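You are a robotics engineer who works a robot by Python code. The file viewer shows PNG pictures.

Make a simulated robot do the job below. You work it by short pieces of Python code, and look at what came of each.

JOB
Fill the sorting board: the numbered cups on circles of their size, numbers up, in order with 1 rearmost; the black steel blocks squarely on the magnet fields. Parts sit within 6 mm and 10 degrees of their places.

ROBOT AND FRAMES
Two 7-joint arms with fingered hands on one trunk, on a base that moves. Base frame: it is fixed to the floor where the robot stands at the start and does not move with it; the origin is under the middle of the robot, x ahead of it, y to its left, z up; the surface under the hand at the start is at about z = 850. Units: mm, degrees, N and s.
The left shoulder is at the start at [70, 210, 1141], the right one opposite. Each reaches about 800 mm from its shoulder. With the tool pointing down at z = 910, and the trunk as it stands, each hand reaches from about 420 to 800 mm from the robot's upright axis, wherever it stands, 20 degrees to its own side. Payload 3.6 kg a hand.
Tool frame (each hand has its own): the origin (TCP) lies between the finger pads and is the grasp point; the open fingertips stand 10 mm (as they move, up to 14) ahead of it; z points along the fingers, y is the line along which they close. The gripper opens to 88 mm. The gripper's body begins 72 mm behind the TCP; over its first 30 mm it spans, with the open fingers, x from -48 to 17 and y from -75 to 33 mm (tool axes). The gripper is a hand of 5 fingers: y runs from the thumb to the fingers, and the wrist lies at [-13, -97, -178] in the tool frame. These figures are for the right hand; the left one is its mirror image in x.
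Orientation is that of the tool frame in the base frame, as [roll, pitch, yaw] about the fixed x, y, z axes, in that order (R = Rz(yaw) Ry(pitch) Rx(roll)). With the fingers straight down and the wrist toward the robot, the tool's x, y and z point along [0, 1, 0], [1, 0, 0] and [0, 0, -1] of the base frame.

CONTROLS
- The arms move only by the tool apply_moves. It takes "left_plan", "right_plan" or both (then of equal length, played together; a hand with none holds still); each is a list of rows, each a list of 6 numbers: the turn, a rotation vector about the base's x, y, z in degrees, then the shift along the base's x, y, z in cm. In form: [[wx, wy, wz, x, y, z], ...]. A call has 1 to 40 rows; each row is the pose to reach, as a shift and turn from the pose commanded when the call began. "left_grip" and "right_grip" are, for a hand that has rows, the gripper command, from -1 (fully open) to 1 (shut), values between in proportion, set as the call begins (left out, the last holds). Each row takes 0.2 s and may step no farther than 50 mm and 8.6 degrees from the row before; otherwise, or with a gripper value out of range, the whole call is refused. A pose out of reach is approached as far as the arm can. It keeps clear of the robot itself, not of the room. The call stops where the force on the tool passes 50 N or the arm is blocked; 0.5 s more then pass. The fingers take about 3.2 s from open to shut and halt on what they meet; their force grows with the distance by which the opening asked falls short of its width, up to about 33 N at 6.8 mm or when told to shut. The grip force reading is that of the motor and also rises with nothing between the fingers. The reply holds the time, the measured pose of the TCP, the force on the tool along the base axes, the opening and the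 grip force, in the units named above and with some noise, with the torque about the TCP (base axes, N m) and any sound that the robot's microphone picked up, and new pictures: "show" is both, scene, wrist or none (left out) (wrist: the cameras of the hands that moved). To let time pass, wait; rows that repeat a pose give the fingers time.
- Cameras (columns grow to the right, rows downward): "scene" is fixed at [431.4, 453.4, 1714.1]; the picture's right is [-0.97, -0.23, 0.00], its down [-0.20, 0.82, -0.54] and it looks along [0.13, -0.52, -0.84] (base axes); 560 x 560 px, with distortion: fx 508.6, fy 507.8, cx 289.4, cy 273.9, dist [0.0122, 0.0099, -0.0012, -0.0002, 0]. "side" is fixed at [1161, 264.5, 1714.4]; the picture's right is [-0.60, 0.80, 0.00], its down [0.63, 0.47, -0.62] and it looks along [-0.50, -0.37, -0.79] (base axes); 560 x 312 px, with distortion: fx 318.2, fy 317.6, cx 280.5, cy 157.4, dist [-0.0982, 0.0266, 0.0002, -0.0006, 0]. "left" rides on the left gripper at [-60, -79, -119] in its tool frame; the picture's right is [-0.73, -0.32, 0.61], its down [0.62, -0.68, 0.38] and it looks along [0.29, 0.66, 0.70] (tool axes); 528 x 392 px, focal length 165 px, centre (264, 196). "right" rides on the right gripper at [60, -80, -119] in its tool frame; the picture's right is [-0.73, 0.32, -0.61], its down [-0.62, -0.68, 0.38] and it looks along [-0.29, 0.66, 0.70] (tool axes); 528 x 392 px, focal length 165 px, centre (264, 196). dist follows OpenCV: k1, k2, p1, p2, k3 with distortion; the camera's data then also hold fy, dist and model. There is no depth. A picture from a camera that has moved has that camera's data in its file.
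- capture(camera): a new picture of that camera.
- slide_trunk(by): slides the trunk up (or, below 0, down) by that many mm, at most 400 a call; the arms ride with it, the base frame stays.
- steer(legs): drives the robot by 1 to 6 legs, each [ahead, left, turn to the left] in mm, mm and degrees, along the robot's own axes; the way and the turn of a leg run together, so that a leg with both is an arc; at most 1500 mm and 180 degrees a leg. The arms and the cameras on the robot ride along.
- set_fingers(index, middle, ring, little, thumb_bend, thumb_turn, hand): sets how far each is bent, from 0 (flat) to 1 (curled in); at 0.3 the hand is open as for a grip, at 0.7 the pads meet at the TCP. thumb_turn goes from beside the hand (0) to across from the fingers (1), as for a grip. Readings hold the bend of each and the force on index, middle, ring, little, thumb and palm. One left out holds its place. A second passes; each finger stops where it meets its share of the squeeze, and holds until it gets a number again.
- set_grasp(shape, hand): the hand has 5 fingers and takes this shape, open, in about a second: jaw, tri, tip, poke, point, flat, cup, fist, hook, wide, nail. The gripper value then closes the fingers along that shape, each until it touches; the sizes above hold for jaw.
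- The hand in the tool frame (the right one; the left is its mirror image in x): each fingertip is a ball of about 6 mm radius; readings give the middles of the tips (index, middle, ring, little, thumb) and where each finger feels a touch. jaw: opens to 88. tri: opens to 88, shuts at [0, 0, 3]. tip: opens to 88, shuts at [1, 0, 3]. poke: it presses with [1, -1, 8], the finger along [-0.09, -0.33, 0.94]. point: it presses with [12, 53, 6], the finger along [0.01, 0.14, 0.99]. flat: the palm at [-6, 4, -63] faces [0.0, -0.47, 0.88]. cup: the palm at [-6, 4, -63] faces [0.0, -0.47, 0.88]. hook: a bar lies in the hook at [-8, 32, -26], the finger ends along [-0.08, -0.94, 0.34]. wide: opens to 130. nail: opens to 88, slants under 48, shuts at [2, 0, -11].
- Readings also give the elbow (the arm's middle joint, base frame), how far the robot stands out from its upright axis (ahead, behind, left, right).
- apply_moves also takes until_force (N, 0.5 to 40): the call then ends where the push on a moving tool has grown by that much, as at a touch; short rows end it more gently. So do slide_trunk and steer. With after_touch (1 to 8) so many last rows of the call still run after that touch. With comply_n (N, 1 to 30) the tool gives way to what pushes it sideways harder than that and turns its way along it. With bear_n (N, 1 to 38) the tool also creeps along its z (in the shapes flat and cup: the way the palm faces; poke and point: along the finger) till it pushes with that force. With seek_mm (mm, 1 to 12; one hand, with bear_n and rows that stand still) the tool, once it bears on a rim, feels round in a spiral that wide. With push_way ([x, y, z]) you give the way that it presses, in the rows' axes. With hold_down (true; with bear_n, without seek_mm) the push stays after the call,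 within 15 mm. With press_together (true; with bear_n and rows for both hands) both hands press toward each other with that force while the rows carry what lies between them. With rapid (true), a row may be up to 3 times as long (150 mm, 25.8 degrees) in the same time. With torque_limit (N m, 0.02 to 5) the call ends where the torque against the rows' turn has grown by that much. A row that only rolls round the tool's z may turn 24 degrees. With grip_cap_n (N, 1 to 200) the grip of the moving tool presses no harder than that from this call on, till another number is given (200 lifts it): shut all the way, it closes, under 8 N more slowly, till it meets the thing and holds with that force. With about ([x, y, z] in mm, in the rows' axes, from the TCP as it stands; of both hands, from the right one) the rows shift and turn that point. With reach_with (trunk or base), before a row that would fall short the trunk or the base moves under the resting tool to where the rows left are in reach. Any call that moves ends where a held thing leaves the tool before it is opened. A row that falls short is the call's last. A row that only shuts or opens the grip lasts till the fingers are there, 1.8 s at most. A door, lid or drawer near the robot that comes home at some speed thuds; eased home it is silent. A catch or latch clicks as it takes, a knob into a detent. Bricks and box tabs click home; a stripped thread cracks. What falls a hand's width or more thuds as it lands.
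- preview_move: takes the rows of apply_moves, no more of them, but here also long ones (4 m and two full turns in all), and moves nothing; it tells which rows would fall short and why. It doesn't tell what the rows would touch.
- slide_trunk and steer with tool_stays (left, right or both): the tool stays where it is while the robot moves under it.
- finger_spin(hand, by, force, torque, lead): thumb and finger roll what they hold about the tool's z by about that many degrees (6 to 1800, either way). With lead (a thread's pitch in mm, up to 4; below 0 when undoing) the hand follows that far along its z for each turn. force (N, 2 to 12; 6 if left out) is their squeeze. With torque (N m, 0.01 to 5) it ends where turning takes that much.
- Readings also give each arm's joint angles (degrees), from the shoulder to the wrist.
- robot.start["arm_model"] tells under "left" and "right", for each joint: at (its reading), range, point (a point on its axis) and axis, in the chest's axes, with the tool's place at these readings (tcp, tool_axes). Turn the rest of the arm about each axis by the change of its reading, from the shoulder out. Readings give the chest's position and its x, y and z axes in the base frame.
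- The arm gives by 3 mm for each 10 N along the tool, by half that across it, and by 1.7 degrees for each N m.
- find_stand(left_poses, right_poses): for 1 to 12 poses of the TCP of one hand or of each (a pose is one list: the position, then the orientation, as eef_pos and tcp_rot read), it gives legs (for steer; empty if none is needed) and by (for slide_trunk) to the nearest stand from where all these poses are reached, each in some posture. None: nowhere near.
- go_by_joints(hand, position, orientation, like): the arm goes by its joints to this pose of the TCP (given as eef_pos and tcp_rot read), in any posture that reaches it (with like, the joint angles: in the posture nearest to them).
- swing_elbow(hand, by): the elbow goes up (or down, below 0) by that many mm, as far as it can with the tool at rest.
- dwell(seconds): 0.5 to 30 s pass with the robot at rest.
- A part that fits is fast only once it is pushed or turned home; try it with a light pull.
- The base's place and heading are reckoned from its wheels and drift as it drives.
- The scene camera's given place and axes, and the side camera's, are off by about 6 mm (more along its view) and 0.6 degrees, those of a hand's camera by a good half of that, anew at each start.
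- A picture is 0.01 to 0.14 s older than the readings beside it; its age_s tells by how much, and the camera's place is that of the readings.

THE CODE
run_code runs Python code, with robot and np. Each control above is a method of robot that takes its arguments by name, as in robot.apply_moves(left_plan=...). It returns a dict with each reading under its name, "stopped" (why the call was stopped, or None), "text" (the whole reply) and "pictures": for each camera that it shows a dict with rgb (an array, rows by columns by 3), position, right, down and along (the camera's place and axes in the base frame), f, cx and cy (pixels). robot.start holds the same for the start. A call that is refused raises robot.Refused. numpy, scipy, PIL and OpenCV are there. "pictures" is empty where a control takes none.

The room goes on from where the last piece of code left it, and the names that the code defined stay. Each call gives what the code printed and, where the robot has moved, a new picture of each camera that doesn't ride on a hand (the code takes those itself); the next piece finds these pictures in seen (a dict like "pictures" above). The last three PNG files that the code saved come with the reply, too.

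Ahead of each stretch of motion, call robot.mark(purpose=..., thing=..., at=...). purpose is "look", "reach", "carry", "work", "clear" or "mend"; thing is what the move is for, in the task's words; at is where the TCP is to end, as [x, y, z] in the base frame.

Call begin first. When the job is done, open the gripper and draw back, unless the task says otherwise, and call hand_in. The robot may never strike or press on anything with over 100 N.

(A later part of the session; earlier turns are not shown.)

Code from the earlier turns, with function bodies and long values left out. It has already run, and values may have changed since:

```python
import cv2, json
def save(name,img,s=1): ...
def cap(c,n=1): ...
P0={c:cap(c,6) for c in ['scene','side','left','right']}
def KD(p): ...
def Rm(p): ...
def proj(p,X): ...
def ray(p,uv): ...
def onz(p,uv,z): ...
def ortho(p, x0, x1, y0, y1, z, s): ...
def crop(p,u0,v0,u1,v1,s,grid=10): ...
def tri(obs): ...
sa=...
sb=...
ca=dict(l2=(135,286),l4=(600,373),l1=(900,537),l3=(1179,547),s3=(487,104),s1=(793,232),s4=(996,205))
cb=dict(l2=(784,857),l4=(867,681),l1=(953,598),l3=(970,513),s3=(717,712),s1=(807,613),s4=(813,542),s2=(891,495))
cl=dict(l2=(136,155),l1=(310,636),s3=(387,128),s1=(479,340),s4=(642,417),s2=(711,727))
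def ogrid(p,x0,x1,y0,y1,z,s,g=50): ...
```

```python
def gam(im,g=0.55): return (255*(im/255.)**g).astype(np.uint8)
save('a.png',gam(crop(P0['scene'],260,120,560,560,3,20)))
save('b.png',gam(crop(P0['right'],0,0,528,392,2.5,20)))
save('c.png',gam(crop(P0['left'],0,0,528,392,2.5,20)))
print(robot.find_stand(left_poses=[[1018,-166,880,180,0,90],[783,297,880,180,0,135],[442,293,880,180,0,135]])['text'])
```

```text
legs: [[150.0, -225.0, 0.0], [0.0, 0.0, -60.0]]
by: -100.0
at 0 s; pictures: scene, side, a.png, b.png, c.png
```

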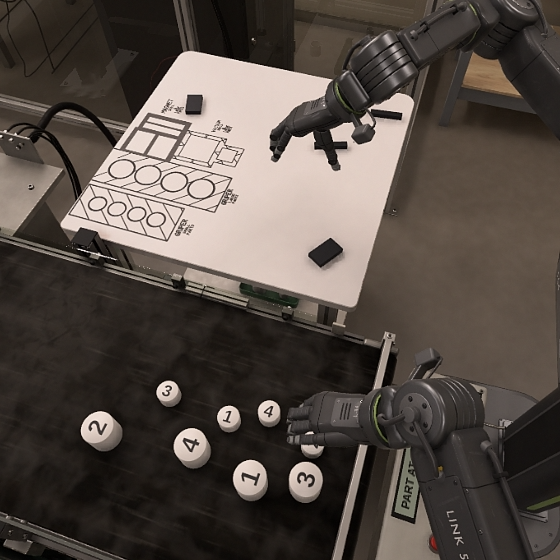

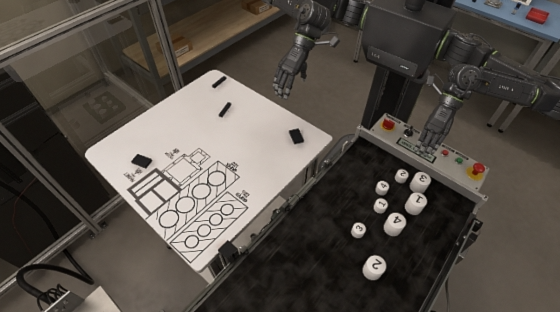

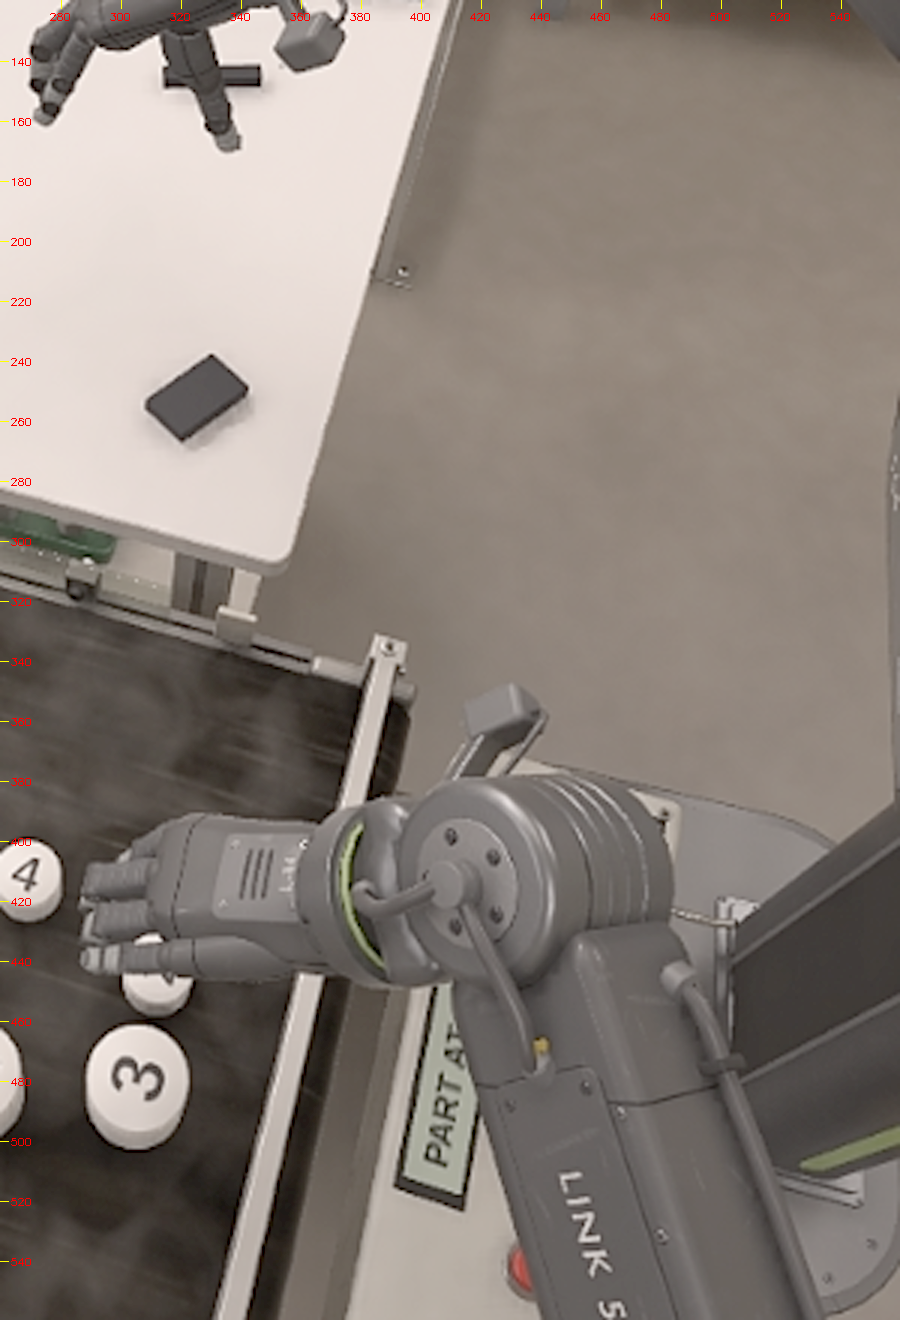

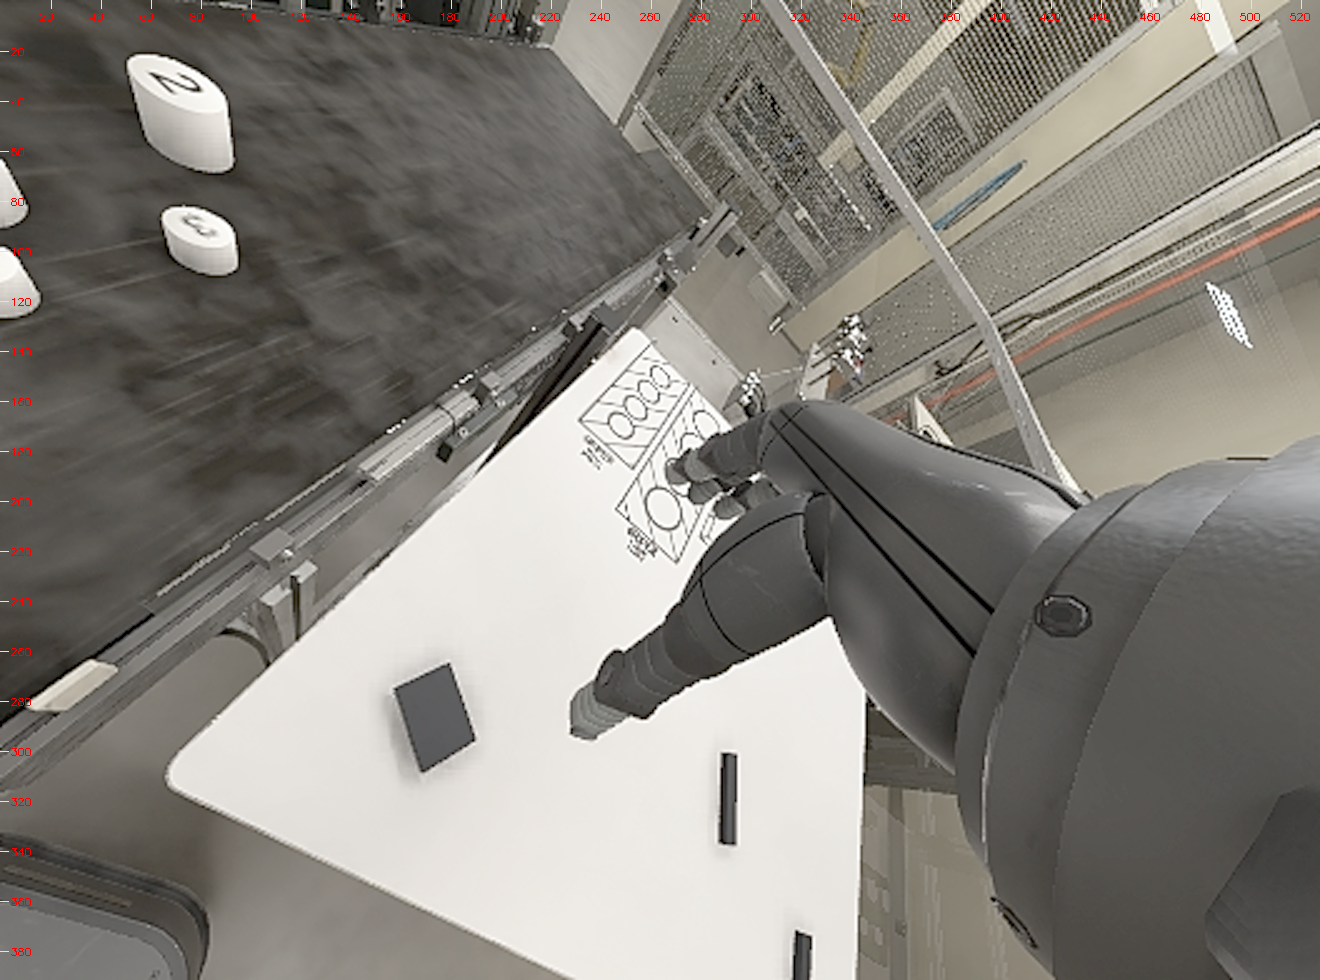

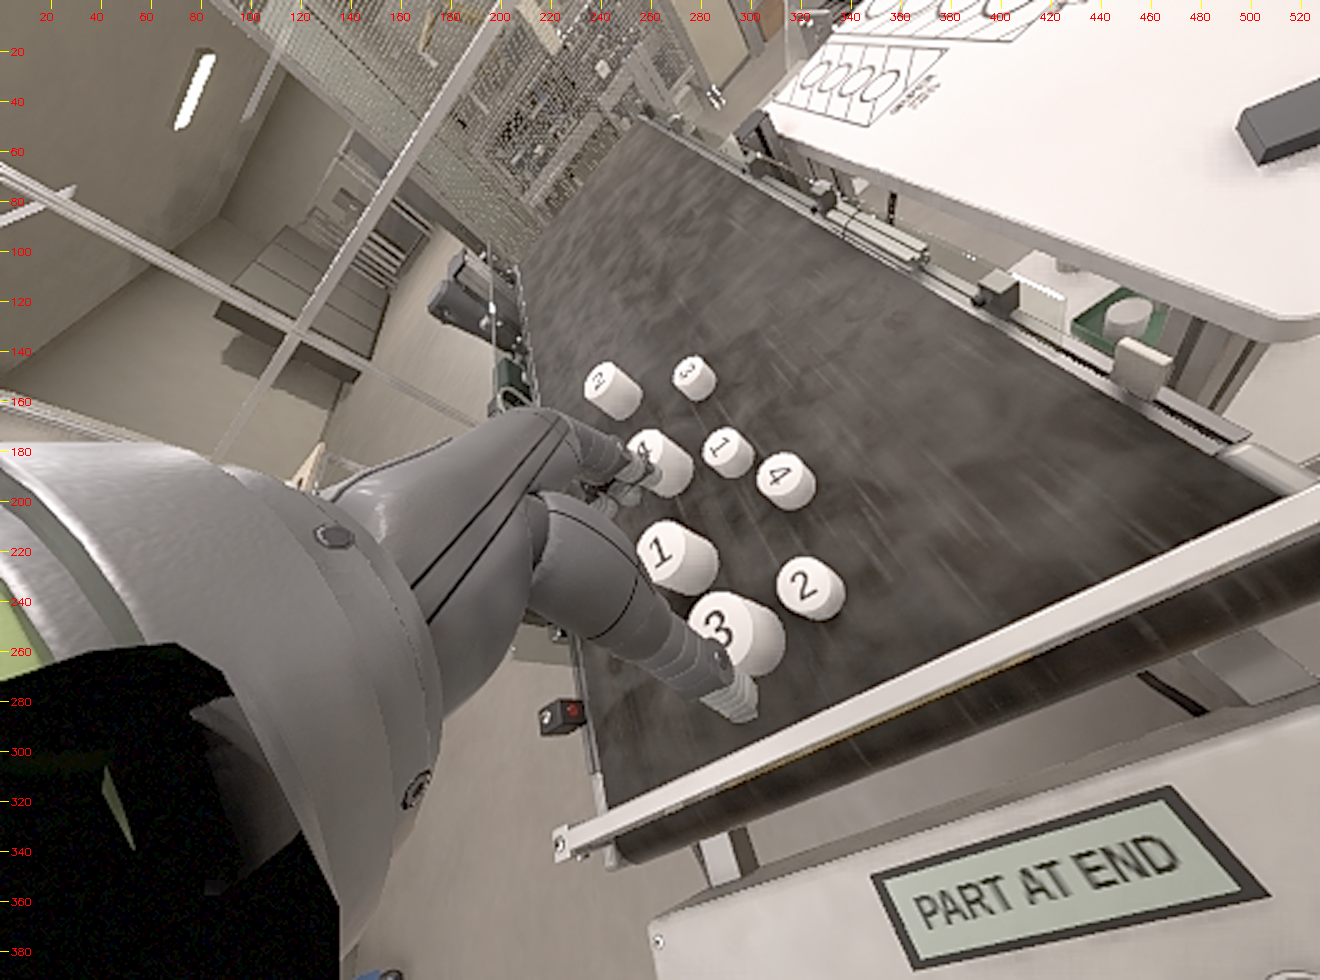

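```python
ims=[gam(ogrid(P0[c],-500,900,-1400,600,200,0.45,100)) for c in ['scene','side']]
save('a.png',np.vstack(ims))
ims=[gam(ogrid(P0[c],-500,900,-1400,600,200,0.45,100)) for c in ['right','left']]
save('b.png',np.vstack(ims))
ims=[gam(ogrid(P0[c],-700,1300,-2000,600,0,0.35,200)) for c in ['scene','side']]
save('c.png',np.vstack(ims))
```

```text
at 0 s; pictures: a.png, b.png, c.png
```

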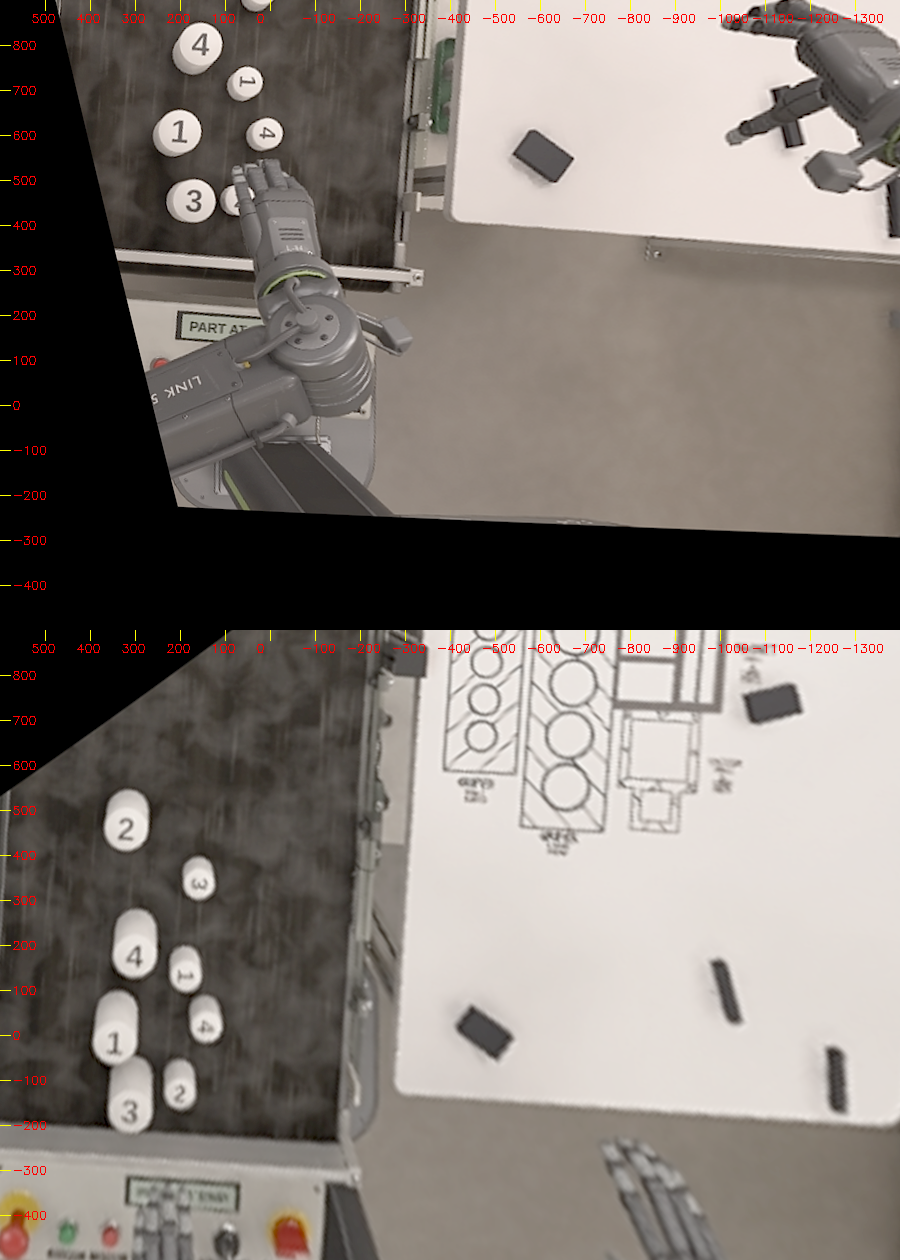

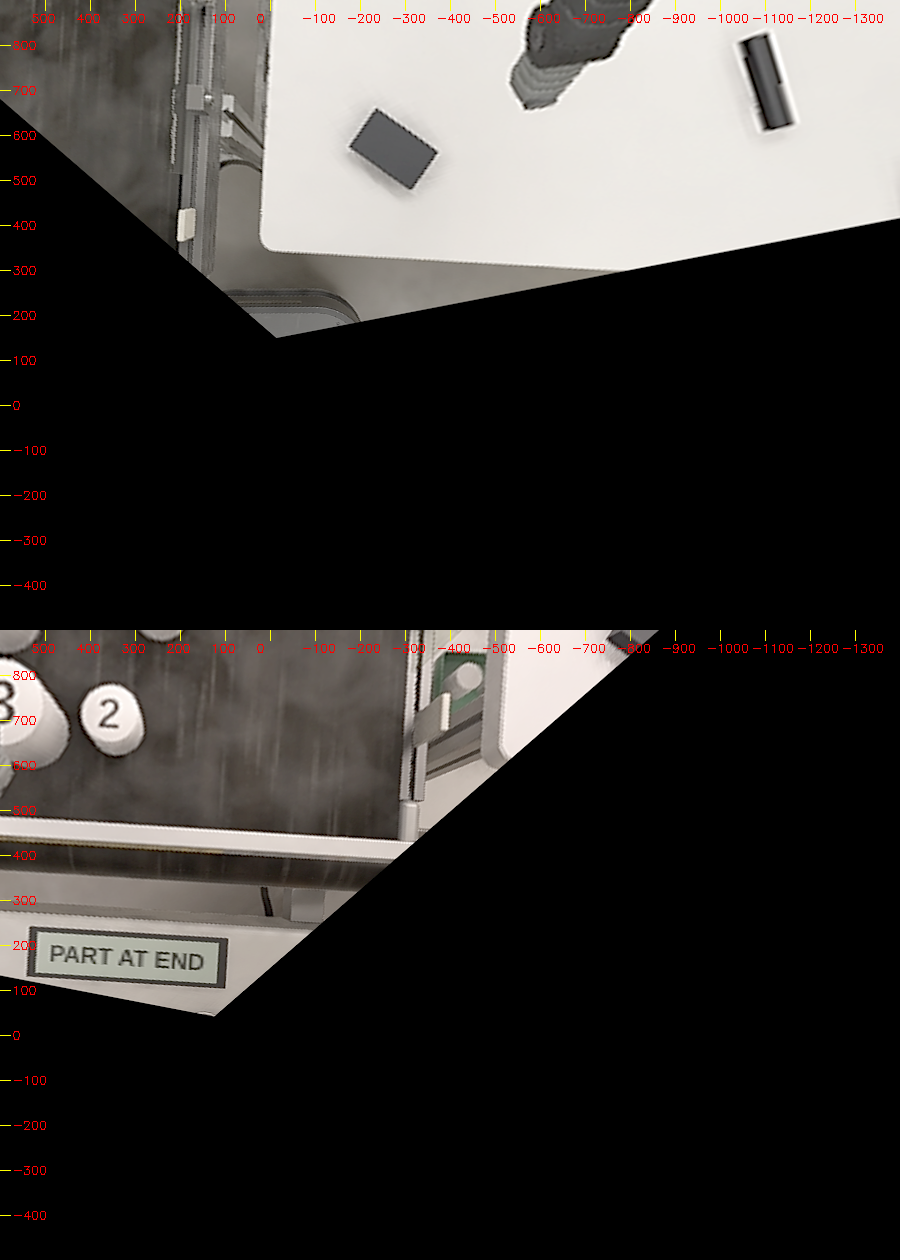

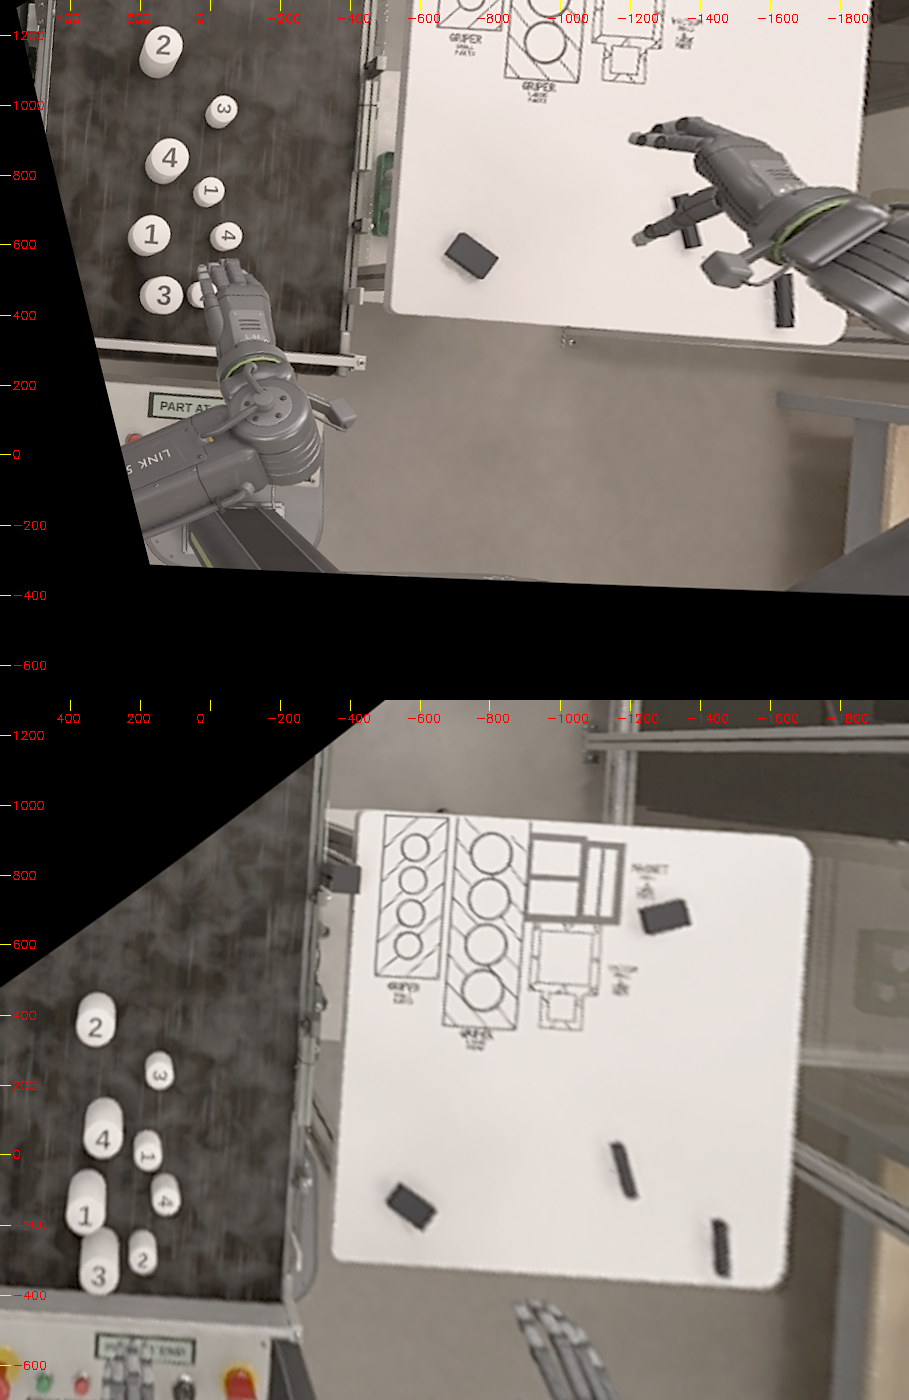

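```python
save('a.png',gam(crop(P0['scene'],60,220,420,360,4,20)))
save('b.png',gam(crop(P0['left'],290,40,528,220,6,20)))
save('c.png',gam(crop(P0['side'],180,110,380,312,5,20)))
```

```text
at 0 s; pictures: a.png, b.png, c.png
```

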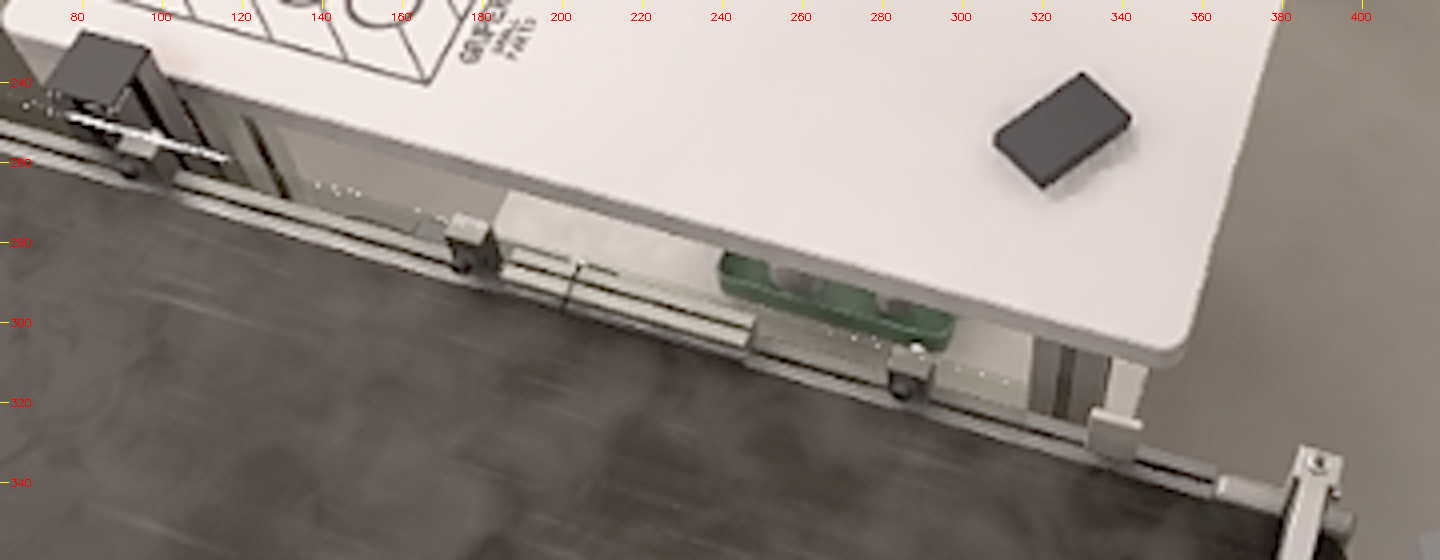

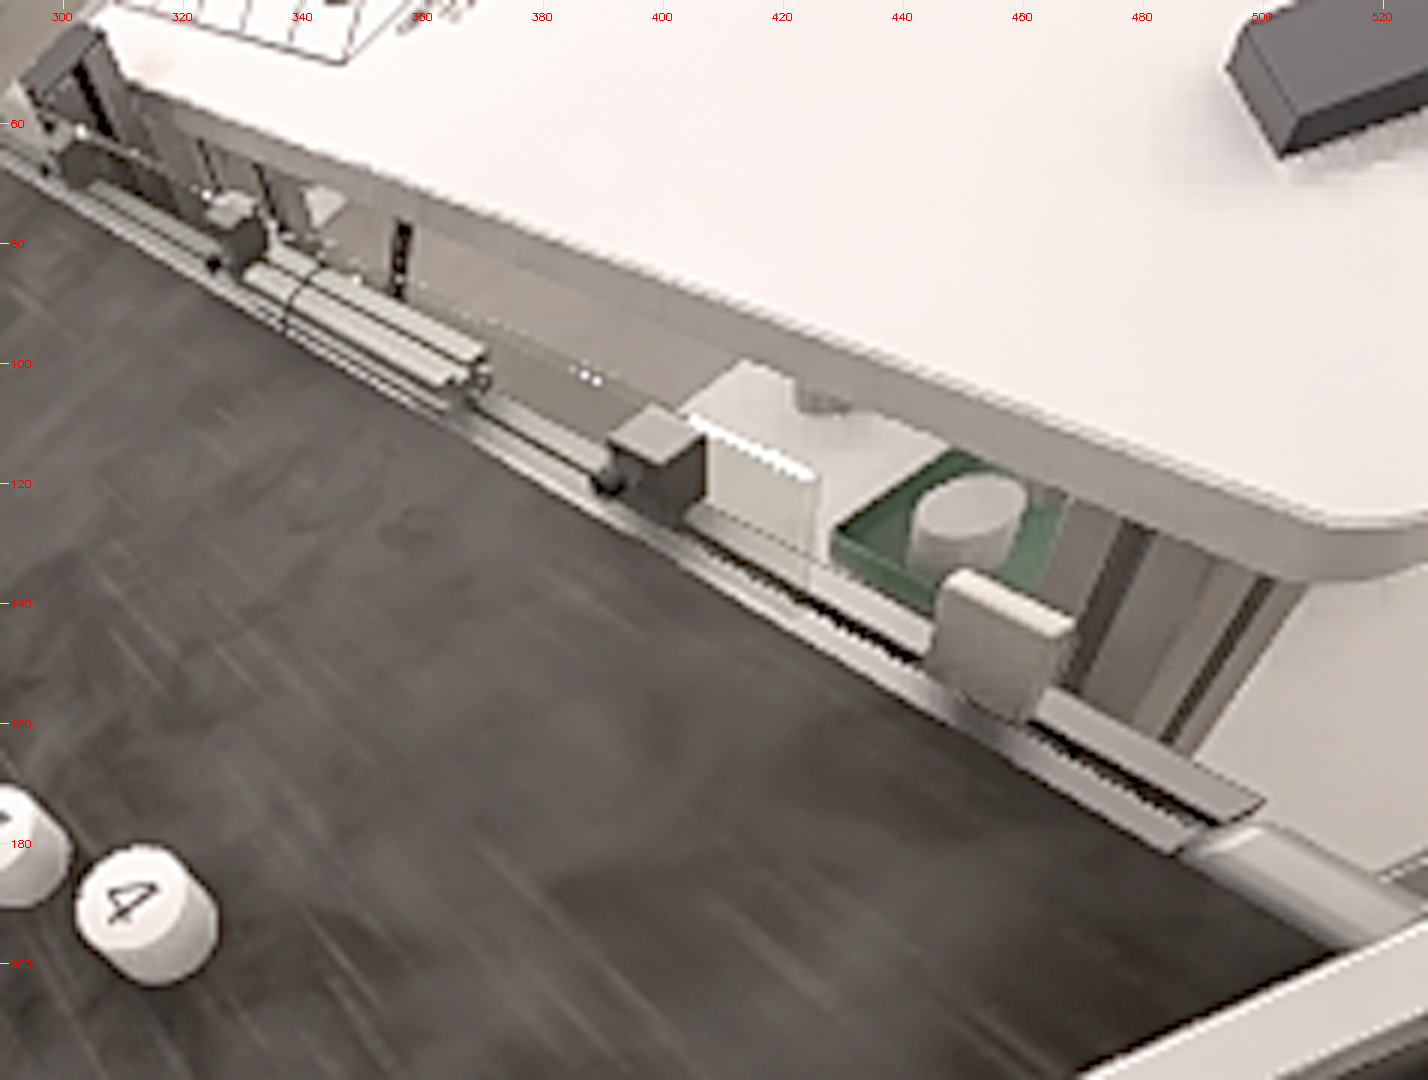

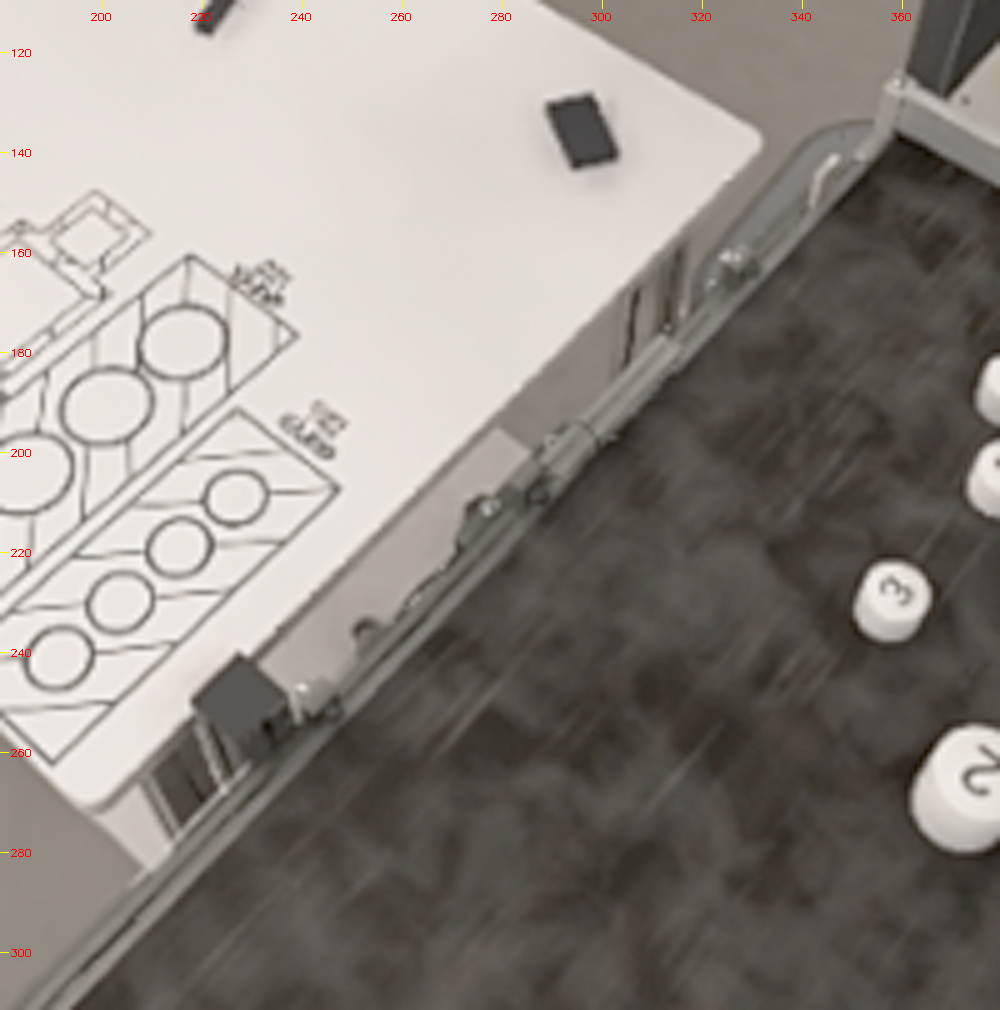

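```python
print('bin',tri([(P0['scene'],np.array([239.5,288.])),(P0['left'],np.array([428,127.]))]))
for z in [100,200,250,300,400]:
    print(z,'shelf far',onz(P0['scene'],[186,270],z),onz(P0['left'],[413,99.5],z),'near',onz(P0['scene'],[345,315],z),onz(P0['side'],[282,197],z),'far',onz(P0['side'],[203,277],z))
for z in [780,700,600,500,400]:
    print(z,'leg',onz(P0['left'],[[467,121],[490,132],[507,136]],z).round(),onz(P0['scene'],[[317,310],[336.5,315]],z).round())
print('post',tri([(P0['scene'],np.array([84.5,237.])),(P0['side'],np.array([227.5,249.]))]))
print('rail end',tri([(P0['scene'],np.array([389,335.])),(P0['side'],np.array([359,127.]))]))
print('sensor',tri([(P0['scene'],np.array([338,323.5])),(P0['left'],np.array([457.5,139.5]))]))
print('clamp',tri([(P0['scene'],np.array([287,309.5])),(P0['left'],np.array([398.5,111.5]))]))
```

```text
bin (array([ 773.4, -301.9,  351.9]), [array([-0.2,  0.5]), array([ 0.4, -0.3])])
100 shelf far [[1055.6 -472.6  100. ]] [[1122.4 -564.8  100. ]] near [[ 437.3 -423.5  100. ]] [[ 375.6 -311.7  100. ]] far [[ 994.6 -348.8  100. ]]
200 shelf far [[1017.  -415.2  200. ]] [[1047.9 -493.5  200. ]] near [[ 437.  -369.1  200. ]] [[ 424.3 -276.   200. ]] far [[1004.9 -310.8  200. ]]
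250 shelf far [[ 997.6 -386.5  250. ]] [[1010.7 -457.9  250. ]] near [[ 436.8 -342.   250. ]] [[ 448.6 -258.2  250. ]] far [[1010.  -291.8  250. ]]
300 shelf far [[ 978.3 -357.8  300. ]] [[ 973.4 -422.3  300. ]] near [[ 436.6 -314.8  300. ]] [[ 472.9 -240.3  300. ]] far [[1015.2 -272.9  300. ]]
400 shelf far [[ 939.6 -300.5  400. ]] [[ 898.9 -351.1  400. ]] near [[ 436.2 -260.5  400. ]] [[ 521.6 -204.6  400. ]] far [[1025.5 -234.9  400. ]]
780 leg [[506. -75. 780.]
 [468. -70. 780.]
 [450. -73. 780.]] [[494. -52. 780.]
 [452. -50. 780.]]
700 leg [[ 541. -130.  700.]
 [ 496. -125.  700.]
 [ 473. -128.  700.]] [[499. -95. 700.]
 [454. -93. 700.]]
600 leg [[ 586. -200.  600.]
 [ 531. -193.  600.]
 [ 502. -197.  600.]] [[ 506. -149.  600.]
 [ 456. -147.  600.]]
500 leg [[ 631. -270.  500.]
 [ 565. -262.  500.]
 [ 532. -266.  500.]] [[ 512. -204.  500.]
 [ 458. -201.  500.]]
400 leg [[ 675. -339.  400.]
 [ 600. -330.  400.]
 [ 561. -335.  400.]] [[ 519. -258.  400.]
 [ 460. -255.  400.]]
post (array([979.3, -51.6, 883.1]), [array([ 0.2, -0.3]), array([0.1, 0.2])])
rail end (array([348.9,  17. , 876.3]), [array([ 0.6, -1.4]), array([0.4, 0.6])])
sensor (array([443.6,  26.6, 891.6]), [array([ 0., -0.]), array([-0.,  0.])])
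clamp (array([541.7,  14. , 879. ]), [array([-0.1,  0.2]), array([ 0.2, -0.2])])
at 0 s; pictures: none, as the robot has not moved
```

```python
def pad(im,h,w):
    o=np.zeros((h,w,3),np.uint8); o[:im.shape[0],:im.shape[1]]=im[:h,:w]; return o
def cropc(p,X,r,s,grid=10):
    u,v=np.round(proj(p,X)).astype(int); H,W=p['rgb'].shape[:2]
    u0=int(np.clip(u-r,0,W-2*r)); v0=int(np.clip(v-r,0,H-2*r))
    return crop(p,u0,v0,u0+2*r,v0+2*r,s,grid)
B0=dict(A=[500,-158,852],B=[920,-528,852],C=[550,-465,852],D=[438,-608,852])
save('a.png',gam(np.vstack([np.hstack([cropc(P0[c],B0[k],25,7) for k in B0]) for c in ['scene','side','right']]),.7))
save('b.png',np.hstack([ogrid(P0[c],880,1060,-500,-300,845,3.5,10) for c in ['scene','side']]))
```

```text
at 0 s; pictures: a.png, b.png
```

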